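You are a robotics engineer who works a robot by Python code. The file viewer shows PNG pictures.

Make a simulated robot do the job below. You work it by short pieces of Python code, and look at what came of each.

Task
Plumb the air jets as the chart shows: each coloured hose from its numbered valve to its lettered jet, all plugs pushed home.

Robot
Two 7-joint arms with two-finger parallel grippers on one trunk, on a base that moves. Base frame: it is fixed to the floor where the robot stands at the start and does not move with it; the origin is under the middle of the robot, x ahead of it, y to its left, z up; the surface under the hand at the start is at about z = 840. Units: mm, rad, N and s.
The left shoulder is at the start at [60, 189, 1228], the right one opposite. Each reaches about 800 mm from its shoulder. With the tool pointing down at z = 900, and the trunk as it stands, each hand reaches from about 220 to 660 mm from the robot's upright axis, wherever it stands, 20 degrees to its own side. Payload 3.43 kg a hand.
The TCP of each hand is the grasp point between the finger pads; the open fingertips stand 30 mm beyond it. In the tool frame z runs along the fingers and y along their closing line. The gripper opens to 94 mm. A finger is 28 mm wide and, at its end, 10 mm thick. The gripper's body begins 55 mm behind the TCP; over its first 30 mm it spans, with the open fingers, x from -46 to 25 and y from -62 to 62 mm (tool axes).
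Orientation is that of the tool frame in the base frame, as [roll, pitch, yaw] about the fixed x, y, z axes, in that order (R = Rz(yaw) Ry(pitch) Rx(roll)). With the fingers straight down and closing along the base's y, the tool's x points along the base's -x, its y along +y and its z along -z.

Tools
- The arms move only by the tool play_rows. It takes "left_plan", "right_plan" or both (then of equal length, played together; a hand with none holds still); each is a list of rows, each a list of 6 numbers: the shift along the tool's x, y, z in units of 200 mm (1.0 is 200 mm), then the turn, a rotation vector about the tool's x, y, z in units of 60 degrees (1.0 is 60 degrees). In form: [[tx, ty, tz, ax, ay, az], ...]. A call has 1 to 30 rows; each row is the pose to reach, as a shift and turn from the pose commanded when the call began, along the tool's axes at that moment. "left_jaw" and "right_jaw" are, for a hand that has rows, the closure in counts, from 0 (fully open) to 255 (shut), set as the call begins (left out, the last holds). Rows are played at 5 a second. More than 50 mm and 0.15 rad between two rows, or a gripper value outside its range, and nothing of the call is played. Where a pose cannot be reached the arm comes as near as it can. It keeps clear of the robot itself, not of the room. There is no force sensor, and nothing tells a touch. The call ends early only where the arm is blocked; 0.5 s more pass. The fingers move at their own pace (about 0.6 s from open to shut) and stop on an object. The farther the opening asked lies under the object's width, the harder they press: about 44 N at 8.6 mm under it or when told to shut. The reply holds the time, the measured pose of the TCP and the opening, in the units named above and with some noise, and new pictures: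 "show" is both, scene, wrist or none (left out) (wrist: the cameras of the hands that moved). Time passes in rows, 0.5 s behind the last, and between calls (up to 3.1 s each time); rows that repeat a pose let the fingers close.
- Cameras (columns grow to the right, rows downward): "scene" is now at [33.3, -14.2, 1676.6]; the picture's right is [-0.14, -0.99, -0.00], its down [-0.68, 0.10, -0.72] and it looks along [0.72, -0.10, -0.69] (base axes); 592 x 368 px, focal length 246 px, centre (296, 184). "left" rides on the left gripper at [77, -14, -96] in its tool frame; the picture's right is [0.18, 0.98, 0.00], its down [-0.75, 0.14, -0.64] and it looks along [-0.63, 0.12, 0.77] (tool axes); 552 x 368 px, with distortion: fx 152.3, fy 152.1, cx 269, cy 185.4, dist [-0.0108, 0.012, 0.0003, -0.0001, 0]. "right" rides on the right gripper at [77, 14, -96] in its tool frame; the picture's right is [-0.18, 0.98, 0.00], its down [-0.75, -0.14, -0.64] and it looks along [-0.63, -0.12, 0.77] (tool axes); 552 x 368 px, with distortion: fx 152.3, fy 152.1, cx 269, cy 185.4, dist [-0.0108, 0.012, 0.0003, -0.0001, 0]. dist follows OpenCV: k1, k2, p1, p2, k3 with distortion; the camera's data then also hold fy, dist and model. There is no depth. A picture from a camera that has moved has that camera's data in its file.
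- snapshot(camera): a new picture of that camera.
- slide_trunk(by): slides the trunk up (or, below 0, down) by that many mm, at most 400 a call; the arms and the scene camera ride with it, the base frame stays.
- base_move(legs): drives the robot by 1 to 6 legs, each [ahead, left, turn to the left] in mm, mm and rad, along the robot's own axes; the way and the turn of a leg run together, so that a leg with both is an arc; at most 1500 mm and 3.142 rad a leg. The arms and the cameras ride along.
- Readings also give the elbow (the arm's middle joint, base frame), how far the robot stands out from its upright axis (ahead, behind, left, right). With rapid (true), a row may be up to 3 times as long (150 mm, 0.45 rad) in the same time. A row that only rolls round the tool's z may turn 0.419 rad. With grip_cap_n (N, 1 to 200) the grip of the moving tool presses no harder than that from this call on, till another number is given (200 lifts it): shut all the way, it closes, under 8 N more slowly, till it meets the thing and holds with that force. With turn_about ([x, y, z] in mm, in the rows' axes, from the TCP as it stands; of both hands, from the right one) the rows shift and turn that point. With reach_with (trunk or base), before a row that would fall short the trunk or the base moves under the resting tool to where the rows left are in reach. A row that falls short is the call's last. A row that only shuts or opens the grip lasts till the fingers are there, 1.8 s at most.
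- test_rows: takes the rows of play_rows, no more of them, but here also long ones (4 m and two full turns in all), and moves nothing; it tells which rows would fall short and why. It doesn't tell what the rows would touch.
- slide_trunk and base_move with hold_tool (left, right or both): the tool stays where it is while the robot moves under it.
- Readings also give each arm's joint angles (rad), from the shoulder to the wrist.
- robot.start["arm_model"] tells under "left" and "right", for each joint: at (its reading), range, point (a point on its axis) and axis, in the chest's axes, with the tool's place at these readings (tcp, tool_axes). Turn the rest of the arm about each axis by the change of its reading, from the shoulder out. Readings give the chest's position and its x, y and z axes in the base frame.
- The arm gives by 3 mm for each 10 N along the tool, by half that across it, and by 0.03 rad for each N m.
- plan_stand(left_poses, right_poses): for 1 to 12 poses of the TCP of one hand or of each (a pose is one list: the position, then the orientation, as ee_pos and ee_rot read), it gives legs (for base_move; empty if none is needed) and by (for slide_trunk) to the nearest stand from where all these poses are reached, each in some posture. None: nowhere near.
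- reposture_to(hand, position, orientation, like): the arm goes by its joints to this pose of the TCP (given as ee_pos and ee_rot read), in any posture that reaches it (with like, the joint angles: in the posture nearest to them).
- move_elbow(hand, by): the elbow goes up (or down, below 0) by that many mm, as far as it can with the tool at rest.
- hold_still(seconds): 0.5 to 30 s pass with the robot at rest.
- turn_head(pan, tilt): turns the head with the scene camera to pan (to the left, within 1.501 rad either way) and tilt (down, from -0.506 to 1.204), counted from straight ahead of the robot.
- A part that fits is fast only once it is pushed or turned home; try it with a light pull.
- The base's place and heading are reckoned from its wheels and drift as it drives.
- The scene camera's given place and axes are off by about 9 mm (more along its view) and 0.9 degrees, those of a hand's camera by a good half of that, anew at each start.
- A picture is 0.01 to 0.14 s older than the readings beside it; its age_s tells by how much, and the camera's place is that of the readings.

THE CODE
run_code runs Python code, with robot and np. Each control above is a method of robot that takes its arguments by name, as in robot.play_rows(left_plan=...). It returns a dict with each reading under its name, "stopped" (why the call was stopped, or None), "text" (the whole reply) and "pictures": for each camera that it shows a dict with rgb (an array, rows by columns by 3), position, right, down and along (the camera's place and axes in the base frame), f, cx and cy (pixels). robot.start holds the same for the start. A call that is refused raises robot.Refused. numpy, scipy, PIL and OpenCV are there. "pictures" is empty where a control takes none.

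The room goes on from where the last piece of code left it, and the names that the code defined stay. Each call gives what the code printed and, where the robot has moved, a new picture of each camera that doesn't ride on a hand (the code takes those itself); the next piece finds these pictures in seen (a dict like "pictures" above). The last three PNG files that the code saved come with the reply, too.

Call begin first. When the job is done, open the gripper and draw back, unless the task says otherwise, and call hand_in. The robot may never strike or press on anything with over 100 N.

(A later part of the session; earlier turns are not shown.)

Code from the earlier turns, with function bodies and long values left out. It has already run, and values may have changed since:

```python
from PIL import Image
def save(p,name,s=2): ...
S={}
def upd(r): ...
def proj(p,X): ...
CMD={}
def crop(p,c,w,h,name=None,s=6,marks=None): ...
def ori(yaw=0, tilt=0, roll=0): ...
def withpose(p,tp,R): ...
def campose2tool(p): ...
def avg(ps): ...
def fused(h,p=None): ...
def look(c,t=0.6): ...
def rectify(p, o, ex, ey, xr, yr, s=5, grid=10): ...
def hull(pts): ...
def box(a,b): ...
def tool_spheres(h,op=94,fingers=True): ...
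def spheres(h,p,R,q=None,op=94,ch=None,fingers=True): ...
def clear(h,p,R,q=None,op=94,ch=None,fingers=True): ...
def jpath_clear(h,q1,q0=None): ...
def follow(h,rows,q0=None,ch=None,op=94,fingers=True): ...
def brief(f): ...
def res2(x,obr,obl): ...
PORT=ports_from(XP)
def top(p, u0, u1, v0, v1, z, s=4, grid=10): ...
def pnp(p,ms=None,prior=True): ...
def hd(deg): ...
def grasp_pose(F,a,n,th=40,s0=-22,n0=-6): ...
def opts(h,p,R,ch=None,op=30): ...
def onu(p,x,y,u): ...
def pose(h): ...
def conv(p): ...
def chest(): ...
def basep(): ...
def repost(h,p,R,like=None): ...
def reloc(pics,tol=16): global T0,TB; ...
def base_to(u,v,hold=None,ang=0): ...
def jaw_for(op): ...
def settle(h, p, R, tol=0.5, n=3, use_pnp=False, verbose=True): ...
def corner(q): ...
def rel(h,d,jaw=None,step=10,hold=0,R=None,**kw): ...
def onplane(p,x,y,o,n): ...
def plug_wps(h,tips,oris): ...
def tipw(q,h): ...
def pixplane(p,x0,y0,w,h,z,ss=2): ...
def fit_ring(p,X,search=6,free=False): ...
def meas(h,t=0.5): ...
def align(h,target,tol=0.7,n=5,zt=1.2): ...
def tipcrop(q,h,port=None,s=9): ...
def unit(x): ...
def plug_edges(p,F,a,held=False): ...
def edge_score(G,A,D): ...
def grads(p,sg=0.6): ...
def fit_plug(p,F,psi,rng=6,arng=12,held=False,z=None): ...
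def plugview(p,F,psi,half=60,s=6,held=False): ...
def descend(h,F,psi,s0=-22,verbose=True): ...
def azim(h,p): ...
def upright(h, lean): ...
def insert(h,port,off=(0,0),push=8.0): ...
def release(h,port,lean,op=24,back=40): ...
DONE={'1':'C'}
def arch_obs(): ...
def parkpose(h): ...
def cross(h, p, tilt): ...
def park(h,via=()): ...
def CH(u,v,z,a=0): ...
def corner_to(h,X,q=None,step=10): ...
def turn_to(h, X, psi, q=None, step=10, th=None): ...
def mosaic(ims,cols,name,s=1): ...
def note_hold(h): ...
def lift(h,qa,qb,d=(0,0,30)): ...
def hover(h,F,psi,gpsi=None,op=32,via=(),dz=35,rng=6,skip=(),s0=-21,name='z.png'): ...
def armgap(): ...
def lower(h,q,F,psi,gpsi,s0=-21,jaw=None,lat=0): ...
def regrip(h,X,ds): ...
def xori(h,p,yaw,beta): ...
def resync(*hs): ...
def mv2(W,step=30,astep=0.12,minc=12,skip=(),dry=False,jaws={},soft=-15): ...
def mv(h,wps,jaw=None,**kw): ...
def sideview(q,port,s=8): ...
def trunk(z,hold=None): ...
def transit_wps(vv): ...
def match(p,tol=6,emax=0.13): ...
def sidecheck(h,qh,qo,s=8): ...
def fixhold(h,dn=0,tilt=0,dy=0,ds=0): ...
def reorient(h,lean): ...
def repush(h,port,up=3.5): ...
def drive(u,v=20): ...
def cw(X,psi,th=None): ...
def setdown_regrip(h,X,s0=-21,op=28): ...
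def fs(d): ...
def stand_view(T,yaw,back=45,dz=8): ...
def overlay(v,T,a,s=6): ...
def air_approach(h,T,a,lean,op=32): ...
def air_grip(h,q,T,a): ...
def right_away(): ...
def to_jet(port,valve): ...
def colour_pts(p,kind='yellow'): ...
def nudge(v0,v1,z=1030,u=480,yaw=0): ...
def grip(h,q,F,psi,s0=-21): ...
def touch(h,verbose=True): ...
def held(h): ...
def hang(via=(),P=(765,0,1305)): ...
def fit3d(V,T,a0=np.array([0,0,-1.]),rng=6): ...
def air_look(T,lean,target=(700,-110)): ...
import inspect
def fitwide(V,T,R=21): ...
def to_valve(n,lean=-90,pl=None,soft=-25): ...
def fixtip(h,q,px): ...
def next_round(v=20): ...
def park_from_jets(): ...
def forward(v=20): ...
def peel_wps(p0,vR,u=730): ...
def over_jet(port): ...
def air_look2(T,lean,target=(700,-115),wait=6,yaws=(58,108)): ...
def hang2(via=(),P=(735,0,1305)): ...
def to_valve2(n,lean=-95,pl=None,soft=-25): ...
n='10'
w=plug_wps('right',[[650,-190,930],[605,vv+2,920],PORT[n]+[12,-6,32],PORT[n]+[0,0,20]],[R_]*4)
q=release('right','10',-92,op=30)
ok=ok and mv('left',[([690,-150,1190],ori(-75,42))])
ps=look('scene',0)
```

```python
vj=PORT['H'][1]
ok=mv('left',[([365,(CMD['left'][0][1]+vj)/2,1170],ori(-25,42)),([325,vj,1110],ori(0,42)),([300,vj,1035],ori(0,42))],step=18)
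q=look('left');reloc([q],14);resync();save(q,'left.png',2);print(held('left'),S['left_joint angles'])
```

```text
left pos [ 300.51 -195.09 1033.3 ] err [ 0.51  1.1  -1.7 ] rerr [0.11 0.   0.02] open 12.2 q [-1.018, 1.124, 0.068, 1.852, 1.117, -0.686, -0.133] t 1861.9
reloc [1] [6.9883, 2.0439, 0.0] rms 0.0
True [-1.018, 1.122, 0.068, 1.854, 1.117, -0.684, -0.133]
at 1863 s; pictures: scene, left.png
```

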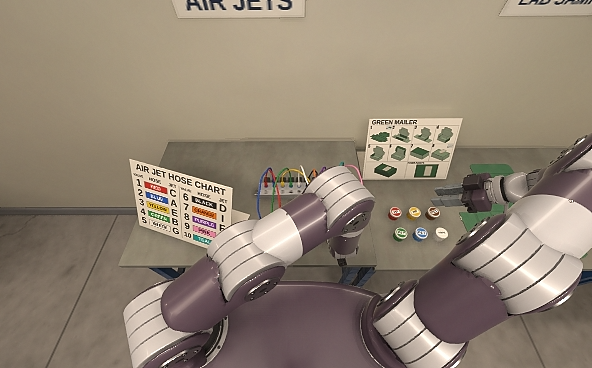

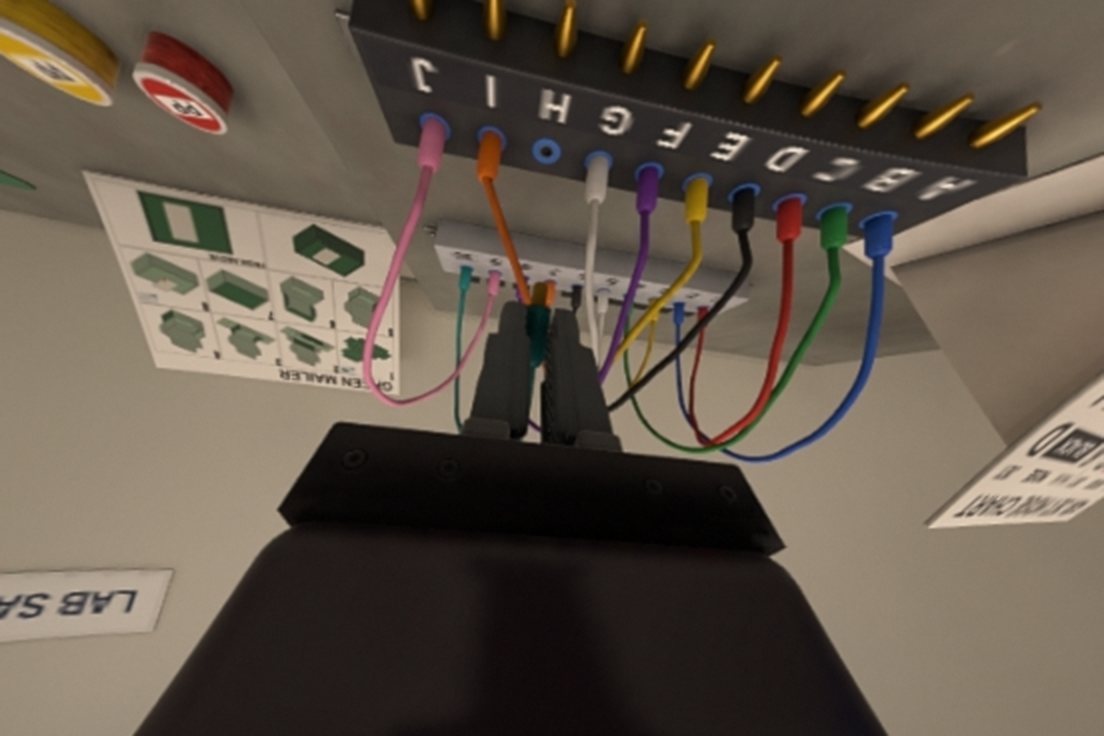

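```python
R_=upright('left',180);port='H'
ok=mv('left',plug_wps('left',[PORT[port]+[-30,0,80],PORT[port]+[-14,0,42],PORT[port]+[0,0,20]],[R_]*3),step=15,soft=-30)
q=meas('left');print(tipw(q,'left')-PORT[port],q['seen'],q['tcp']-q['fused'])
save(q,'left.png',2);Image.fromarray(tipcrop(q,'left',port,7)).save('z.png')
```

```text
left pos [ 342.39 -197.51  947.6 ] err [ 1.71 -1.99  2.29] rerr [-0.24 -0.05 -0.01] open 12.2 q [-0.951, 1.415, 0.061, 1.541, 1.066, -0.672, -0.154] t 1864.7
[ 0.39 -1.86 22.55] ['H'] [-0.11 -0.33 -0.29]
at 1865 s; pictures: scene, left.png, z.png
```

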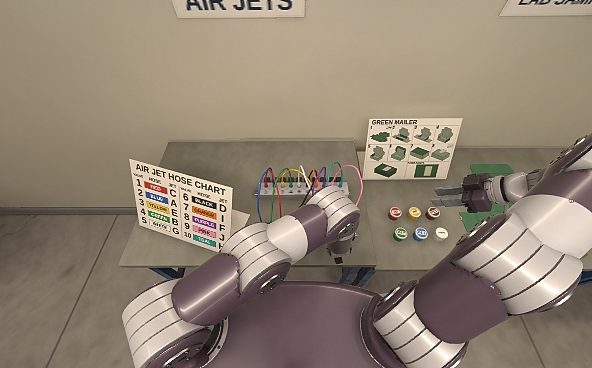

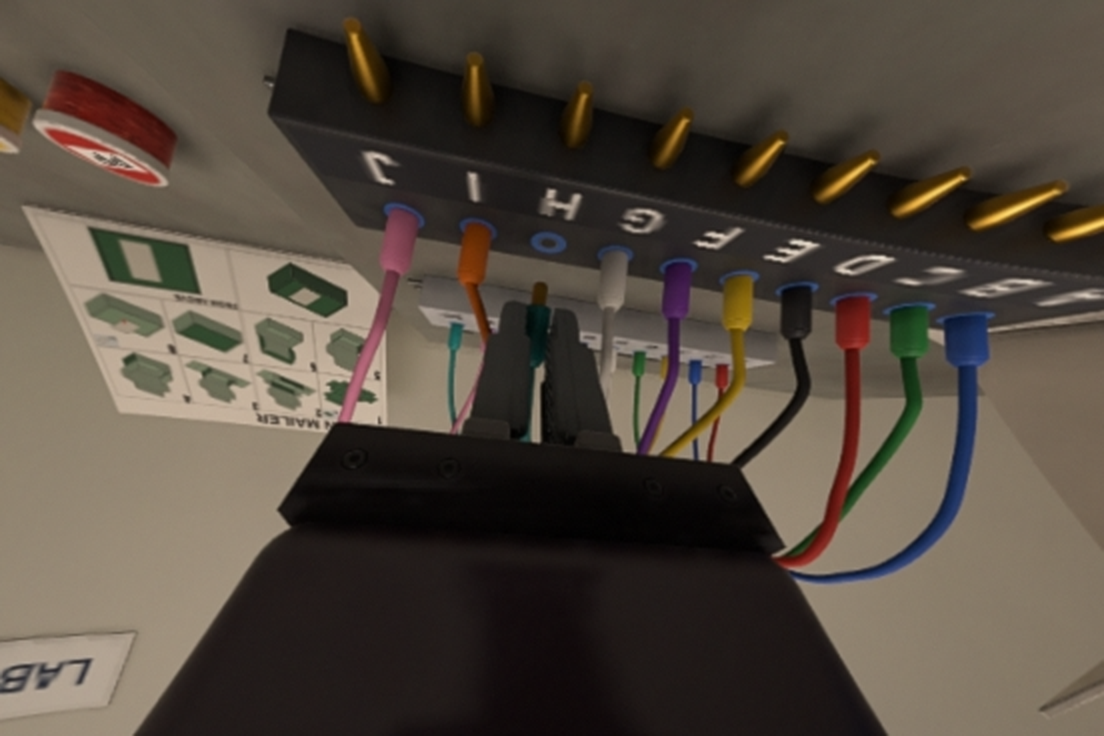

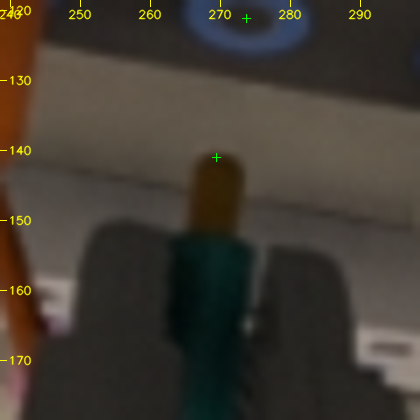

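```python
fixtip('left',q,(269.8,140.4))
q=align('left',PORT['H']+[0,0,10],n=2);reloc([look('left',0),look('left',0.5)],8);resync()
ok,q=insert1('left','H',(0.6,-0.5));print(ok)
```

```text
fixtip [0.72 0.34] [15.77 -0.33 51.44]
  err [ -0.34   1.53 -11.91] ['H'] 0.0
  err [-0.08  0.4   0.51] ['H'] 0.0
reloc [1, 1] [-0.351, -0.1217, 0.0] rms 0.0
  err [ 0.81 -0.1  -4.16] ['H'] 0.0
  err [ 0.01 -0.33 -0.65] ['H'] 0.0
  cmd -2 tip [ 1.15  0.62 -2.52] 0 [-0.04 -0.19  0.  ]
  cmd -6 tip [ 0.11  0.04 -2.81] 0 [ 0.02 -0.73  0.1 ]
  did not enter
False
at 1874 s; pictures: scene, m.png
```

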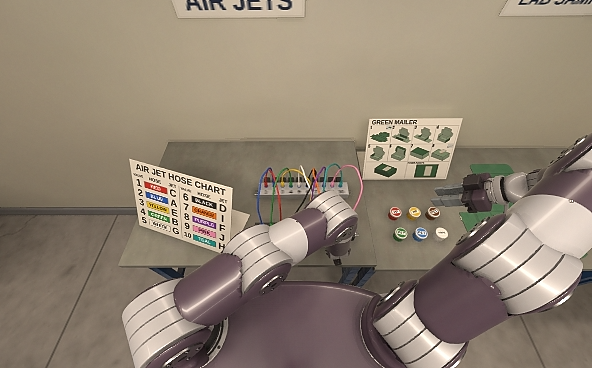

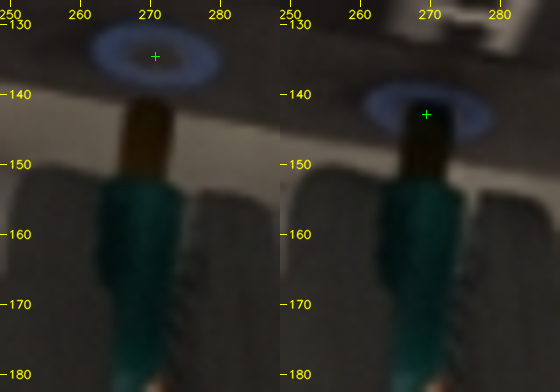

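```python
resync('right');w=[([290,-470,1080],ori(62,42)),stand_view(PORT['H']+[0,0,5],66,150,45)]
ok=mv('right',w,dry=True)
if ok:
    mv('right',w,jaw=0,step=20);qo=meas('right');qh=meas('left',0);print(qo['seen'],qo['tcp']-qo['fused'],tipw(qh,'left')-PORT['H'],qh['seen'])
    mosaic([sidecheck('left',qh,qo,10),crop(qo,proj(qo,PORT['H'])[0]+[0,10],50,50,s=12,marks=[proj(qo,PORT['H'])[0],proj(qo,tipw(qh,'left'))[0]])],2,'z.png');save(qo,'right.png',2)
```

```text
right {'ok': True, 'q': array([ 0.7 ,  1.08,  0.5 ,  1.53, -1.88, -0.74,  0.04]), 'mg': np.float64(0.49), 'q6': np.float64(0.74)} {}
arm gap 62
right pos [ 293.64 -354.04  973.8 ] err [ 0.66  0.51 -1.1 ] rerr [ 0.15  0.05 -0.03] open 93.9 q [0.705, 0.986, 0.691, 1.395, -1.927, -0.756, 0.096] t 1877.9
[] [0. 0. 0.] [ 0.25 -0.58  3.96] ['H']
at 1878 s; pictures: scene, z.png, right.png
```

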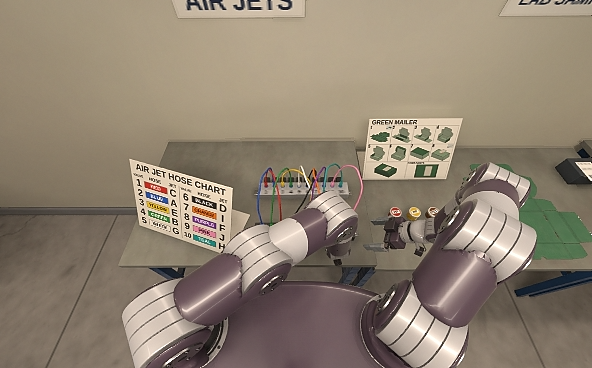

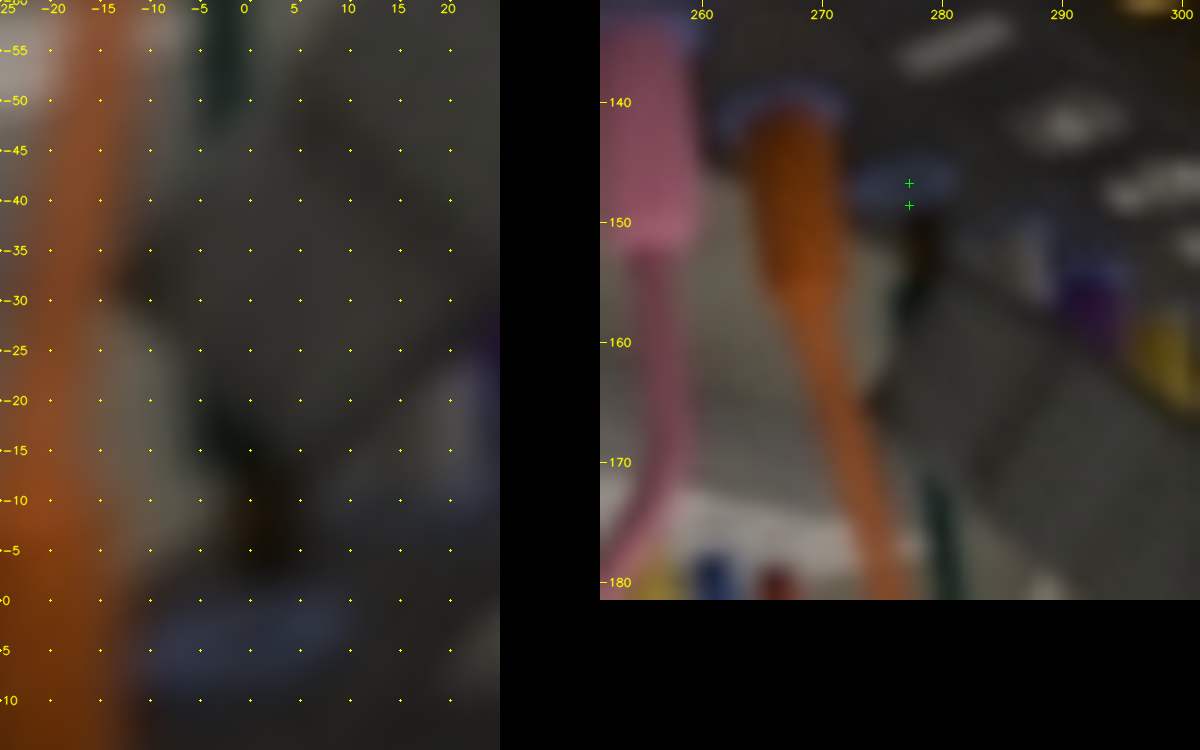

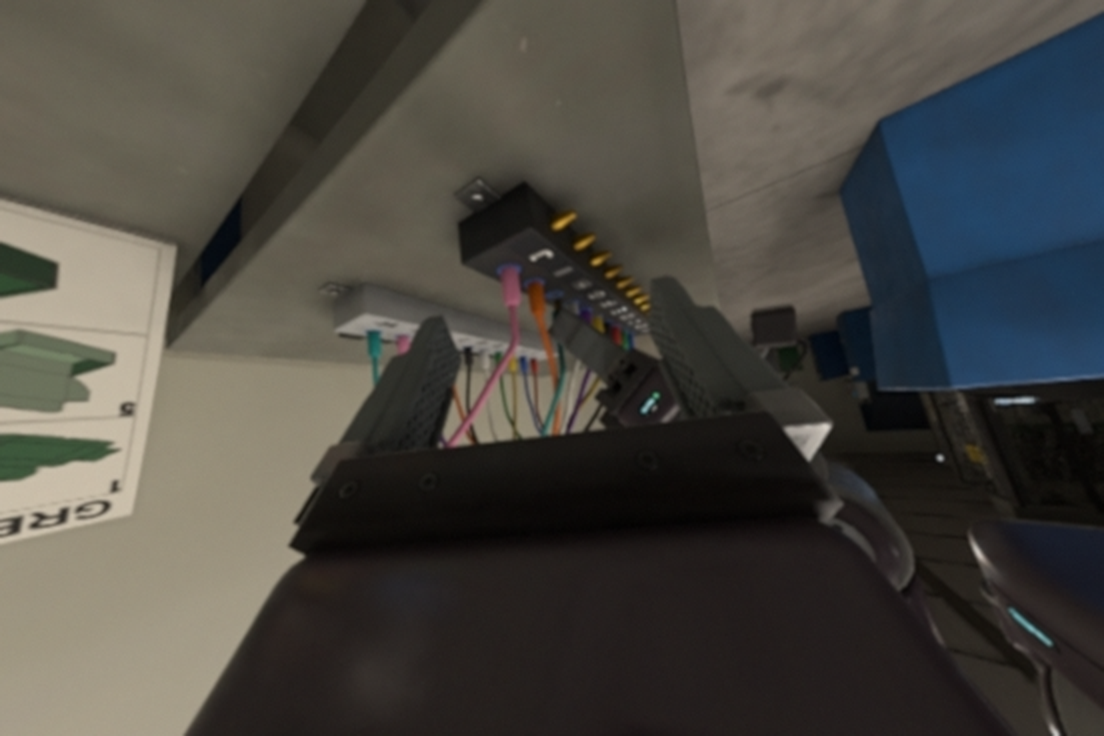

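```python
fixhold('left',dn=2.6,tilt=4,ds=-1.2);rel('left',[0,0,5],step=3);reorient('left',180)
qh=align('left',PORT['H']+[0,0,7],n=3);qo=meas('right',0)
mosaic([sidecheck('left',qh,qo,10),tipcrop(qh,'left','H',7)],2,'z.png')
ok,q=insert1('left','H',(0.2,-0.5));print(ok)
```

```text
err [ 1.16  0.86 -3.15] ['H'] 0.0
  err [ 0.4  -0.25  0.8 ] ['H'] 0.0
  err [ 0.62 -0.77 -0.73] ['H'] 0.0
  err [ 0.62 -0.72 -0.71] ['H'] 0.0
  err [-0.12 -0.66  0.2 ] ['H'] 0.0
  cmd -2 tip [ 0.59  0.28 -0.39] 0 [-0.18  0.21 -0.01]
  cmd -6 tip [ 0.75  0.34 -4.75] 0 [-0.09  0.05 -0.02]
  cmd -11 tip [ 0.09  0.61 -8.96] 0 [ 0.11 -0.22 -0.04]
  cmd -16 tip [  0.41   0.42 -12.74] 0 [ 0.09 -0.33  0.08]
  cmd -19.5 tip [ -0.34   0.3  -14.06] 0 [ 0.03 -0.71  0.18]
  cmd -22.5 tip [ -0.13   0.73 -14.18] 0 [-0.12 -1.22  0.12]
  stop at -14.2 lag 8.3
True
at 1893 s; pictures: scene, z.png, m.png
```

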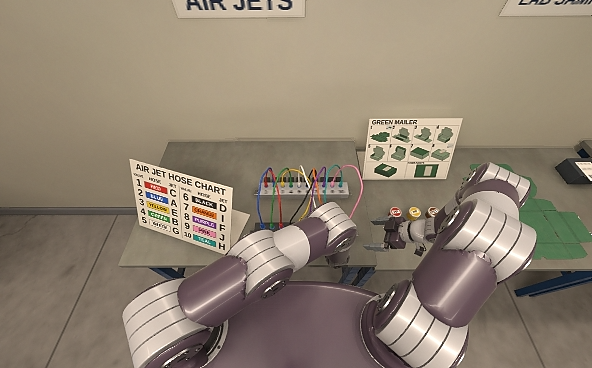

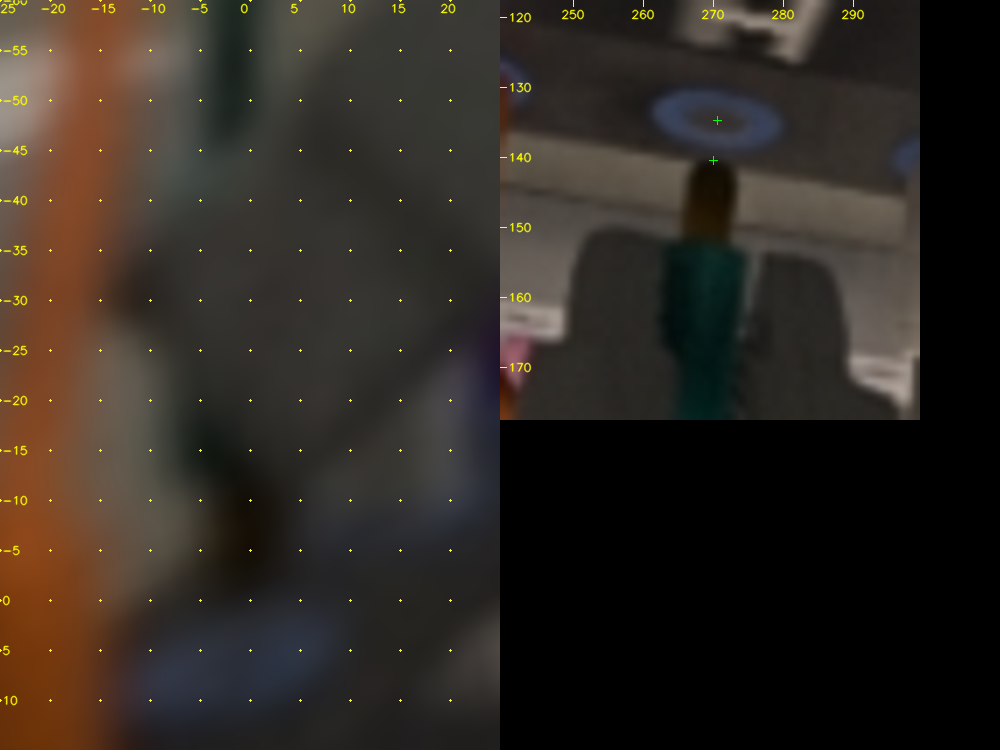

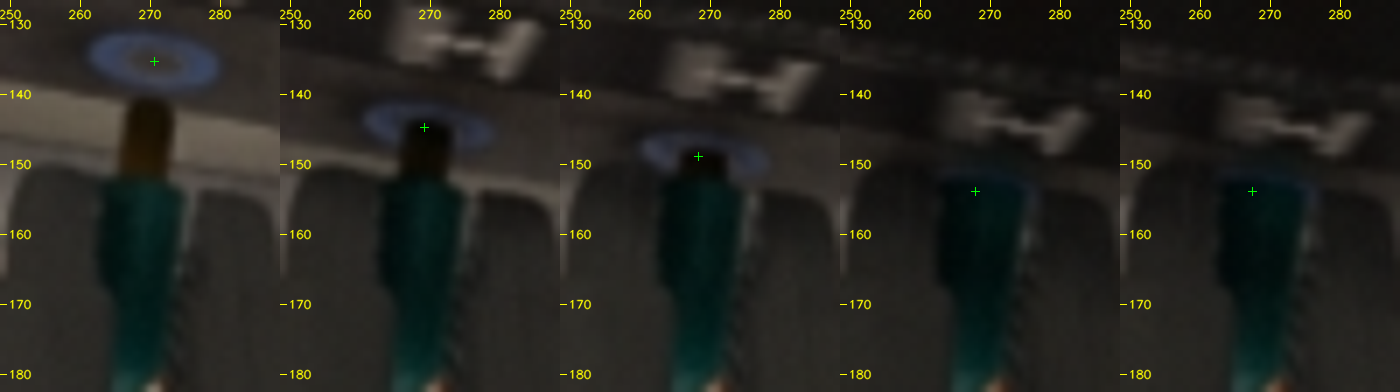

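```python
q=release('left','H',180);DONE['10']='H';arch_obs()
resync();ok=mv('right',[([290,-470,1080],ori(62,42)),([320,-480,1190],ori(55,42))])
ims={};pics=[]
def jetview(k):
    ok=mv('left',[stand_view(PORT[k],0,62,4)],step=15)
    if not ok: return None
    rel('left',[0,0,0],jaw=0,hold=2);return look('left')
q=jetview('H');pics.append(q)
for k in 'GHI': ims[k]=sideview(q,k)
ims['J']=sideview(q,'J');ims['F']=sideview(q,'F')
mosaic([ims[k] for k in 'FGHIJ'],5,'z.png');save(q,'left.png',2)
```

```text
right pos [ 322.59 -480.36 1192.6 ] err [ 2.59 -0.36  2.6 ] rerr [-0.18 -0.16  0.06] open 93.9 q [0.899, 0.606, 0.372, 1.559, -2.302, -1.04, 0.679] t 1899.2
left pos [ 279.44 -194.89  926.5 ] err [ 1.3  1.3 -2.4] rerr [ 0.11  0.23 -0.27] open 24.1 q [-1.089, 1.414, 0.143, 1.573, 1.098, -0.728, -0.014] t 1900.1
at 1902 s; pictures: scene, m.png, z.png, left.png
```

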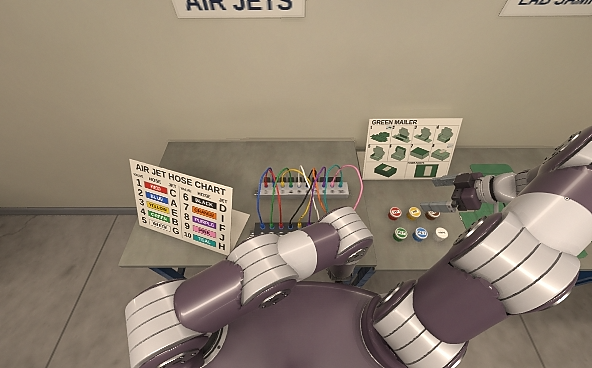

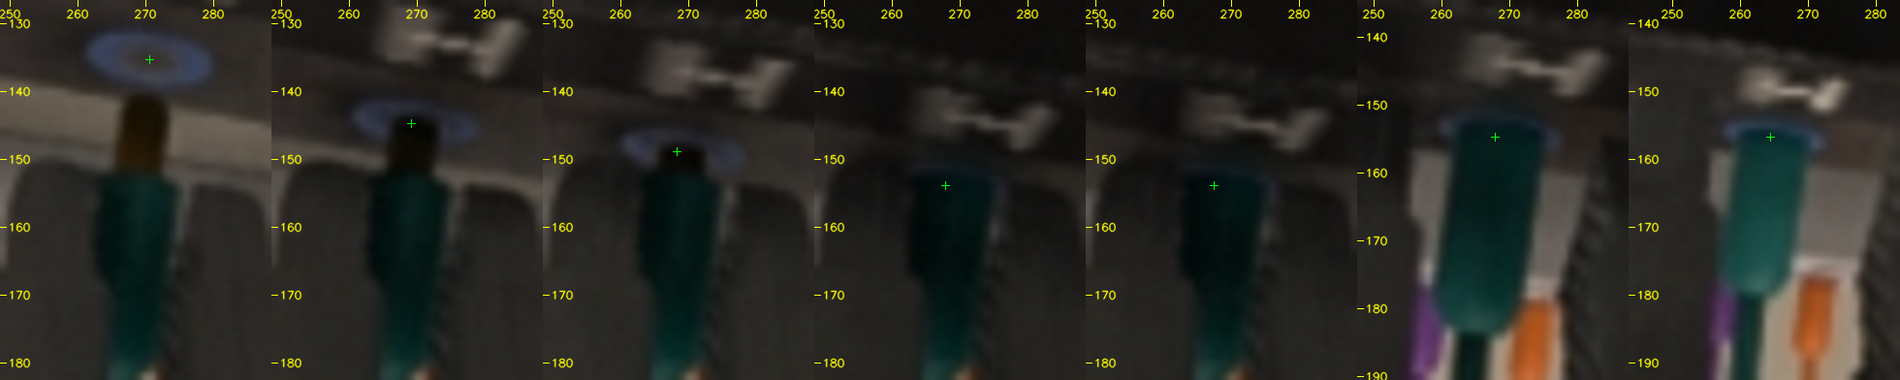

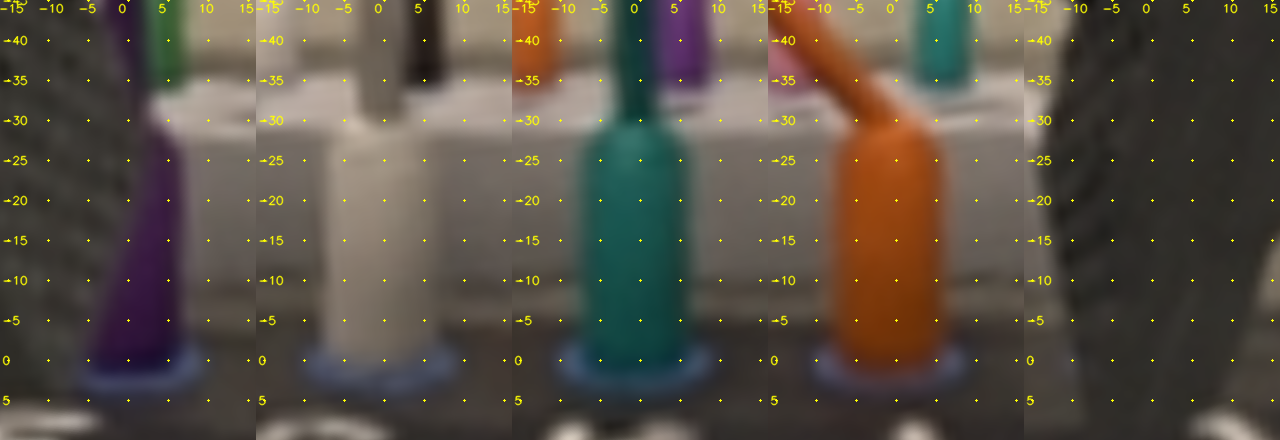

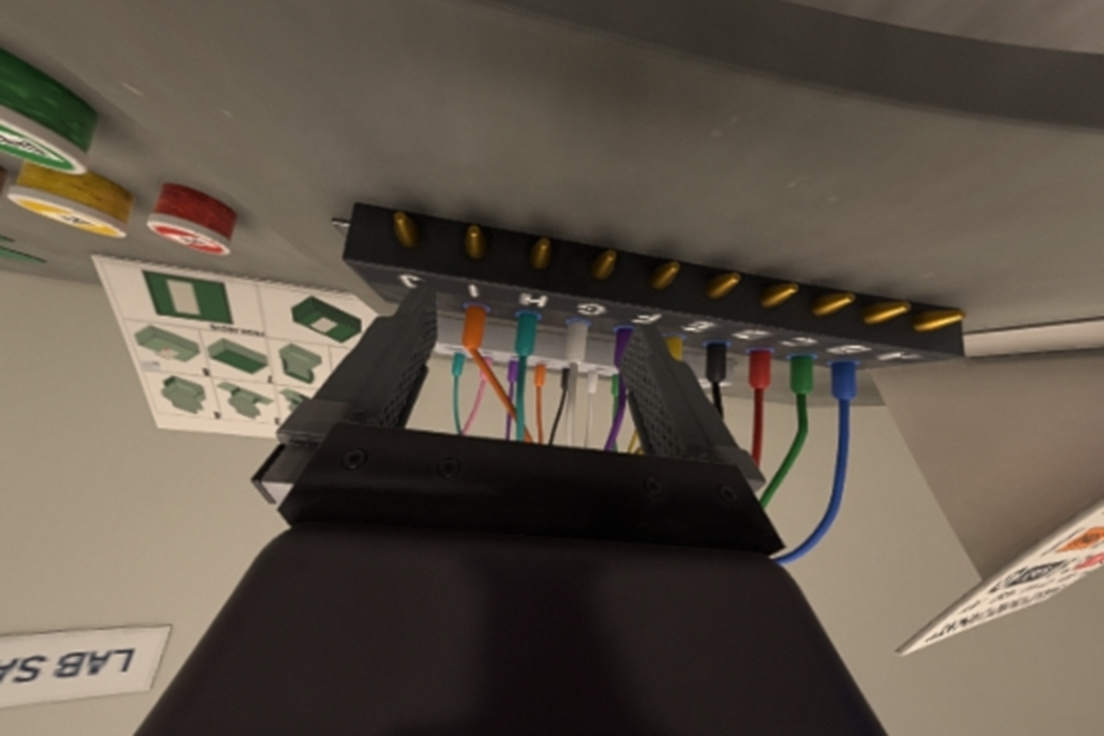

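```python
rel('left',[0,0,0],jaw=jaw_for(10),hold=2);q=look('left')
ims['J']=sideview(q,'J');ims['F']=sideview(q,'F')
q=jetview('E')
for k in 'DEF': ims[k]=sideview(q,k)
q=jetview('B')
for k in 'ABC': ims[k]=sideview(q,k)
mosaic([ims[k] for k in 'ABCDEFGHIJ'],5,'z.png');save(q,'left.png',2)
```

```text
left pos [275.98 -85.15 927.4 ] err [-0.97 -0.09 -1.5 ] rerr [-0.07  0.06 -0.09] open 9.2 q [-0.899, 1.386, 0.223, 1.864, 0.686, -0.967, 0.314] t 1905.9
left pos [276.84  26.19 927.5 ] err [ 1.08  0.13 -1.4 ] rerr [ 0.11  0.4  -0.21] open 93.7 q [-0.518, 1.382, 0.375, 1.963, 0.354, -1.258, 0.286] t 1910.3
at 1912 s; pictures: scene, z.png, left.png
```

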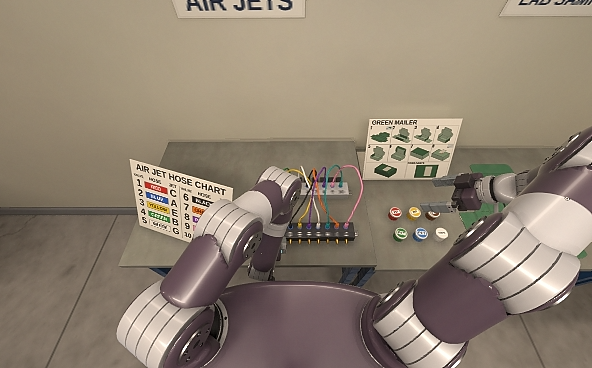

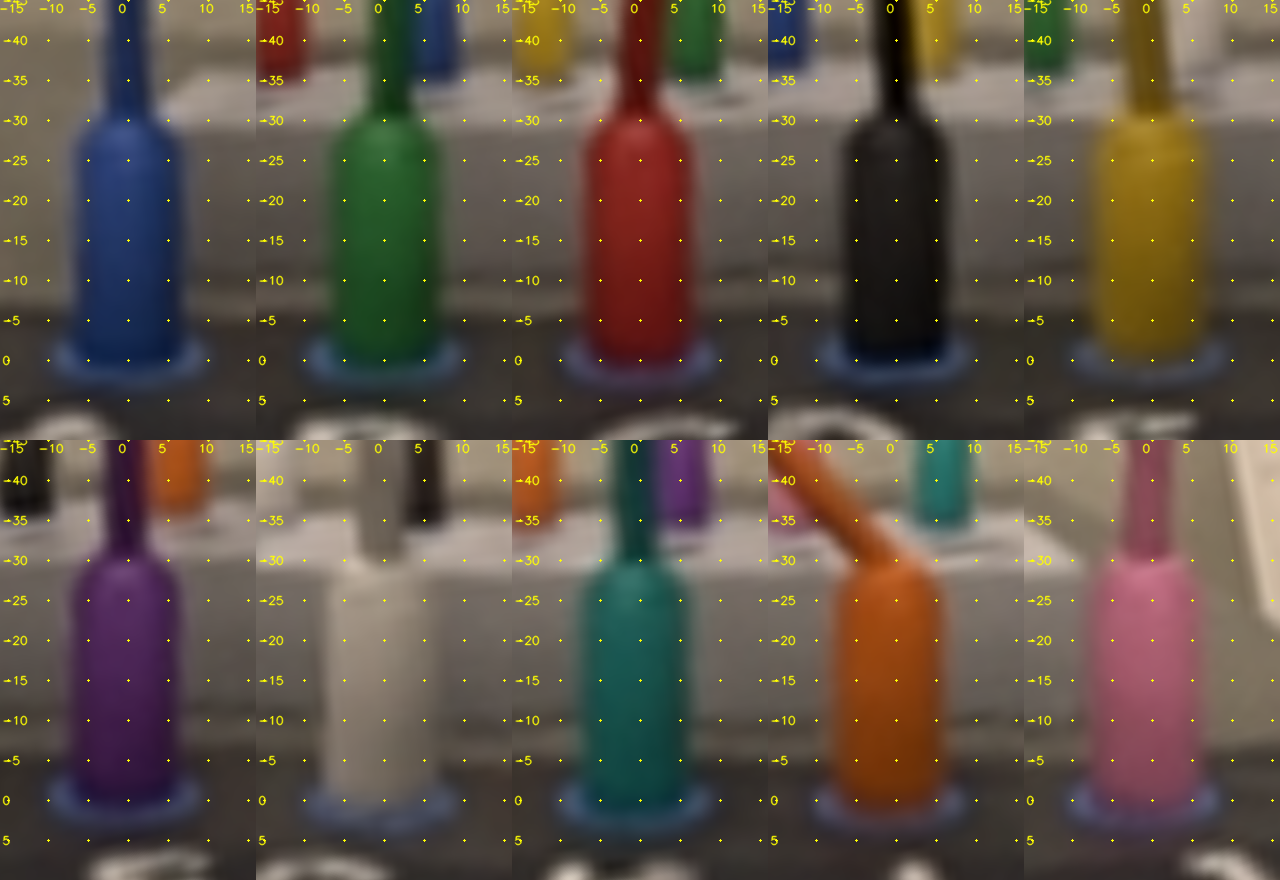

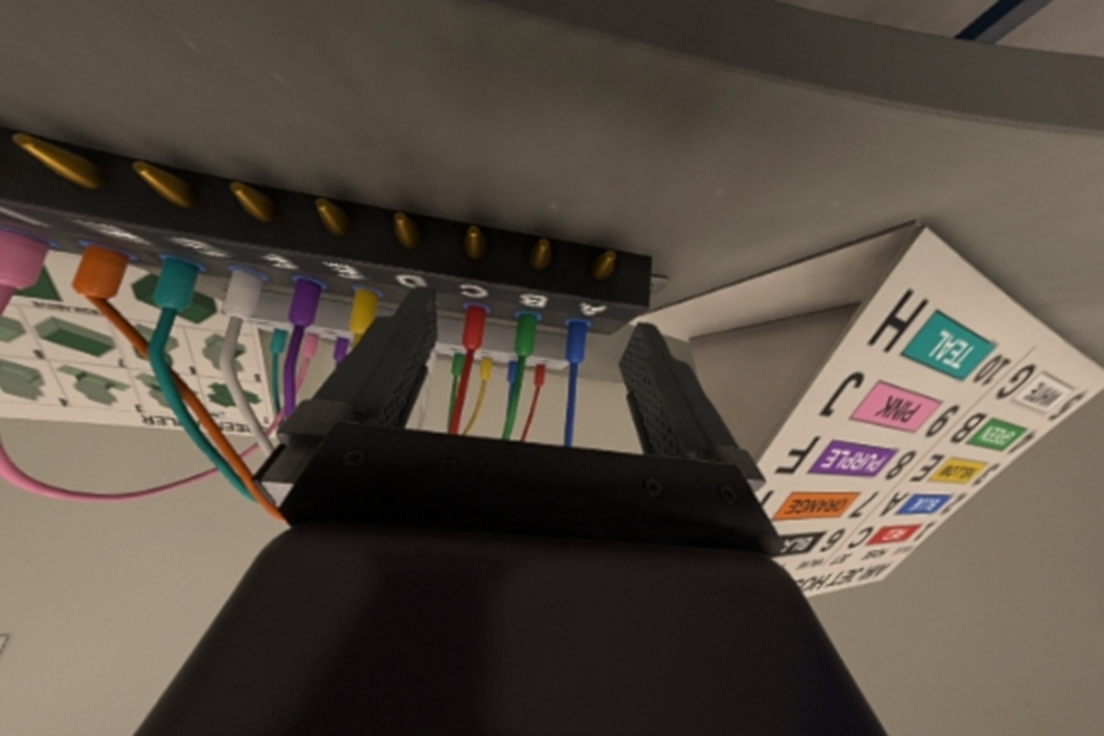

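```python
resync();ok=park_from_jets() and park('right');print(ok)
if ok:
    trunk(1350);drive(-88,20);drive(215,15)
    p=np.array([690,-280,1150.])
    ok=mv('right',[(p,ori(60,0)),(p,xori('right',p,50,-8)),(p,xori('right',p,50,55))])
    VV=[]
    for vv in(-150,-60,30):
        if ok and mv('right',[stand_view(np.array([700,vv,915.]),95,40,0)],jaw=jaw_for(8)): VV.append(look('right'))
    print(len(VV))
    mosaic([x['rgb'][:300,250:] for x in VV],3,'z.png')
    im=Image.open('z.png');im.resize((im.width*2,im.height*2),Image.BICUBIC).save('z.png')
```

```text
left pos [ 305.56  261.07 1249.9 ] err [-0.86 -1.94 -0.7 ] rerr [-0.03 -0.19  0.49] open 93.7 q [0.414, 0.391, 0.028, 2.023, 0.005, 0.696, -0.061] t 1918.4
right pos [ 306.   -396.37 1248.3 ] err [-0.33  0.65 -3.3 ] rerr [ 0.11  0.2  -0.14] open 93.9 q [0.401, 0.309, 0.201, 1.934, 0.0, 0.702, -0.049] t 1923.7
True
trunk None [ -81.04  -69.85 1351.5 ]
base None [-88.16  17.36   0.58] {}
base None [207.43   9.99  -0.45] {}
right pos [ 691.58 -280.11 1149.4 ] err [ 1.58 -0.11 -0.6 ] rerr [ 0.1   0.04 -0.12] open 93.9 q [0.236, 0.415, 0.691, 2.0, 0.003, -0.923, -1.117] t 1936.3
right pos [ 707.35 -212.66  961.3 ] err [ 1.83  0.45 -1.3 ] rerr [ 0.28  0.05 -0.05] open 8.5 q [0.363, 1.532, -0.03, 1.131, -2.368, -1.044, 0.529] t 1939.3
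right pos [ 707.14 -121.43  962.7 ] err [1.62 1.68 0.1 ] rerr [ 0.01 -0.11 -0.12] open 8.5 q [0.176, 1.435, 0.045, 1.267, -2.176, -0.904, 0.487] t 1940.8
right pos [704.99 -30.74 961.8 ] err [-0.53  2.37 -0.8 ] rerr [ 0.12 -0.06 -0.2 ] open 8.5 q [-0.021, 1.405, 0.08, 1.295, -1.997, -0.826, 0.494] t 1942.6
3
at 1943 s; pictures: scene, z.png
```

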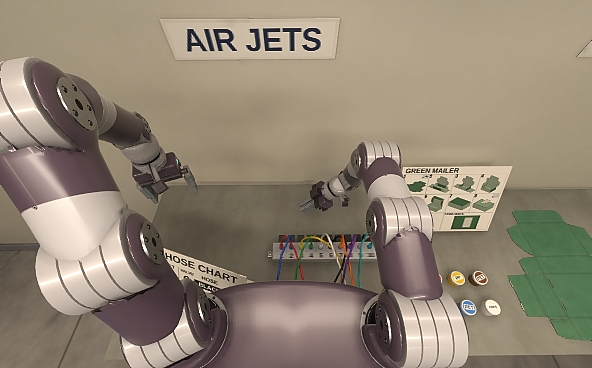

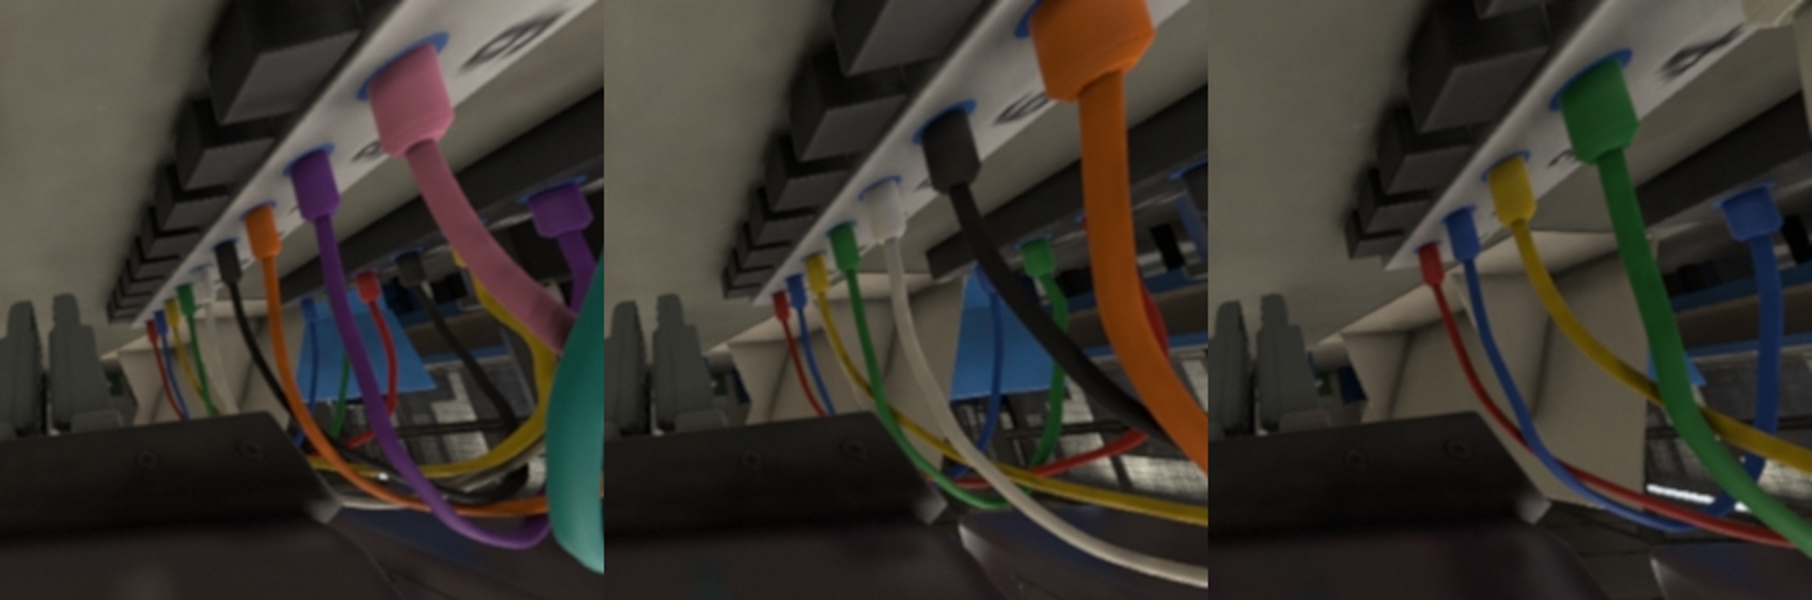

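```python
if mv('right',[stand_view(np.array([700,110,915.]),95,40,0)]): VV.append(look('right'))
if mv('right',[stand_view(np.array([700,-150,915.]),95,40,0),stand_view(np.array([690,-200,915.]),88,40,0)]): VV.append(look('right'))
print(len(VV))
best={}
for k in [str(i) for i in range(1,11)]:
    c=[]
    for x in VV:
        p=proj(x,PORT[k])[0];d=PORT[k]-x['position']
        if d@np.array(x['along'])>0 and 20<p[0]<515 and 25<p[1]<300: c.append((np.linalg.norm(d),len(c),x))
    best[k]=min(c)[2] if c else None
mosaic([sideview(best[k],k) for k in best if best[k] is not None],5,'z.png');print([k for k in best if best[k] is None])
```

```text
right pos [706.74  47.93 960.7 ] err [ 1.22  1.04 -1.9 ] rerr [ 0.17 -0.05 -0.14] open 8.5 q [-0.195, 1.428, 0.072, 1.241, -1.894, -0.78, 0.579] t 1944.4
right pos [ 689.02 -262.51  964.1 ] err [1.23 0.8  1.5 ] rerr [ 0.17 -0.07  0.16] open 8.5 q [0.49, 1.457, 0.056, 1.162, -2.354, -1.016, 0.489] t 1947.7
5
[]
at 1948 s; pictures: scene, z.png
```

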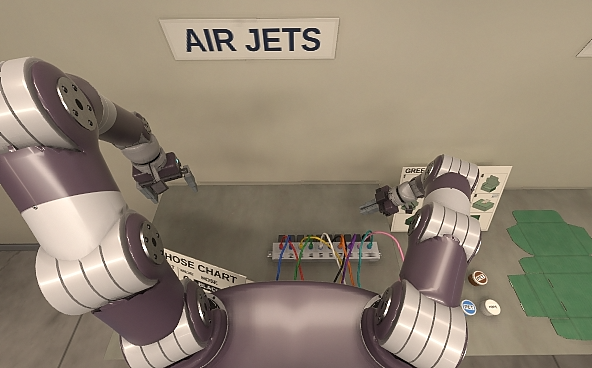

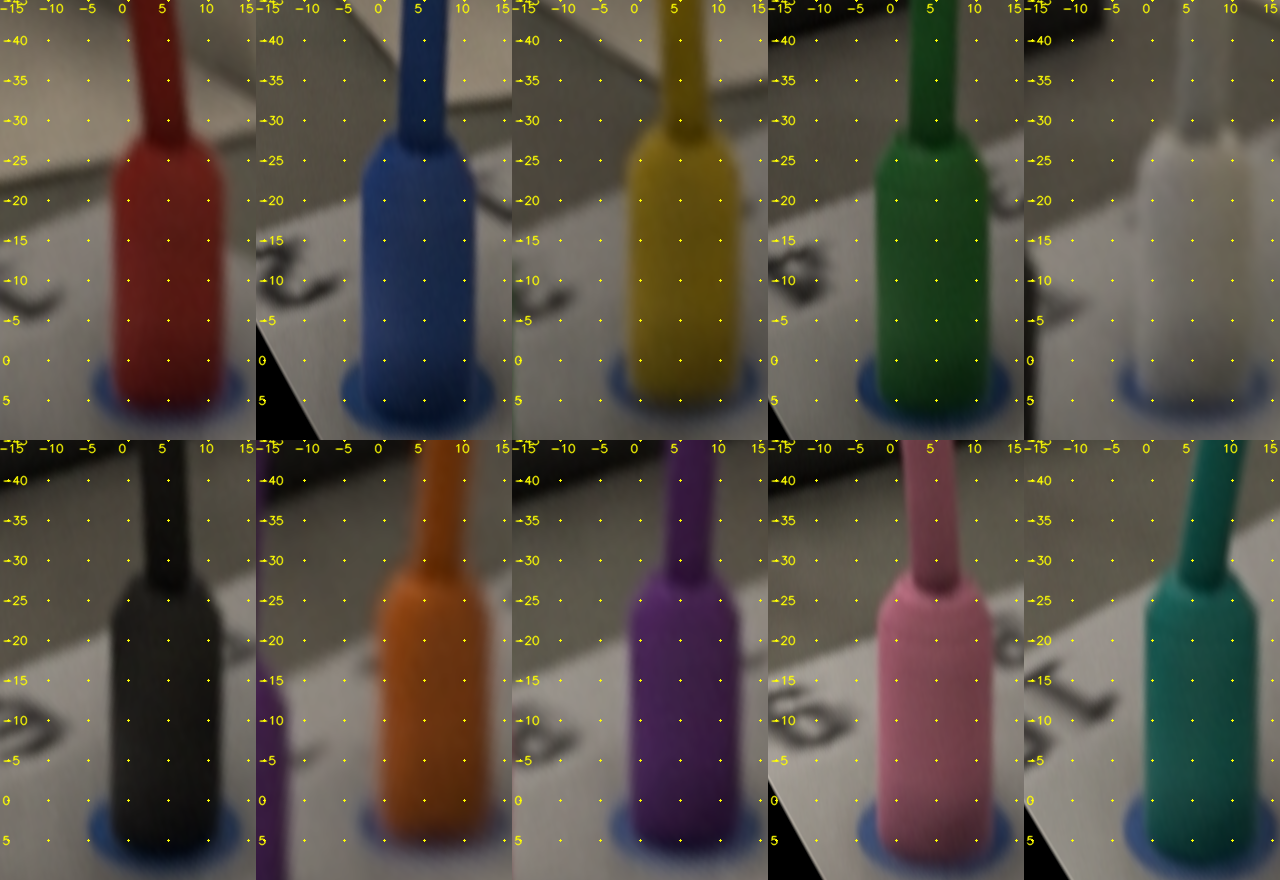

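```python
resync();ok=park('right',[([695,-260,1080],ori(80,42)),([680,-280,1190],ori(55,42))]);print(ok)
if ok:
    rel('right',[0,0,0],jaw=0,hold=3);rel('left',[0,0,0],jaw=0,hold=3)
    drive(-70,10);upd(robot.hold_still(seconds=5))
    ps=look('scene',0);print(S['left_opening'],S['right_opening'],pose('left')[0],pose('right')[0])
    Image.fromarray(ps['rgb'][110:290,130:480]).resize((1750,900),Image.BICUBIC).save('z.png')
```

```text
right pos [ 599.6  -320.52 1239.9 ] err [ 2.26 -0.47 -1.3 ] rerr [ 0.04  0.05 -0.08] open 8.5 q [0.41, 0.386, 0.063, 1.998, 0.002, 0.695, -0.066] t 1954.9
True
base None [-65.11  13.47  -0.05] {}
93.7 94.0 [ 323.03  341.88 1234.1 ] [ 323.84 -321.11 1237.9 ]
at 1966 s; pictures: scene, z.png
```

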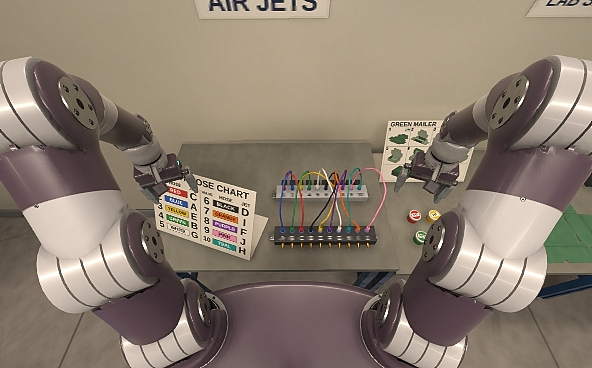

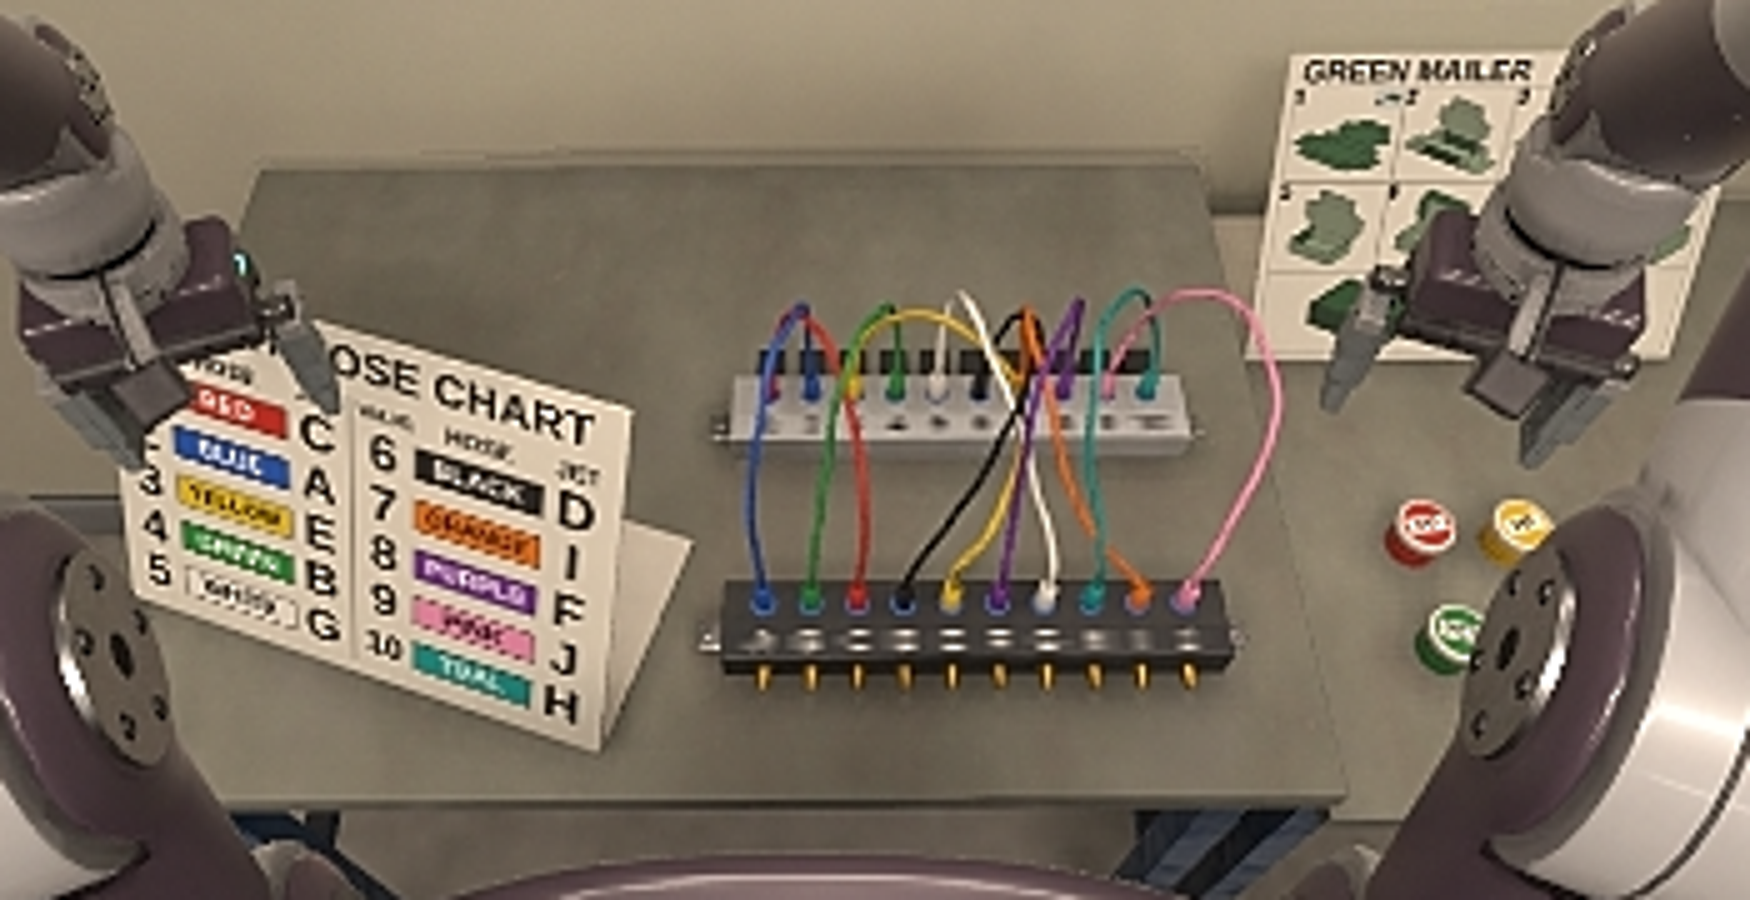

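Request:
hand_in()

```text
Handed in.
```

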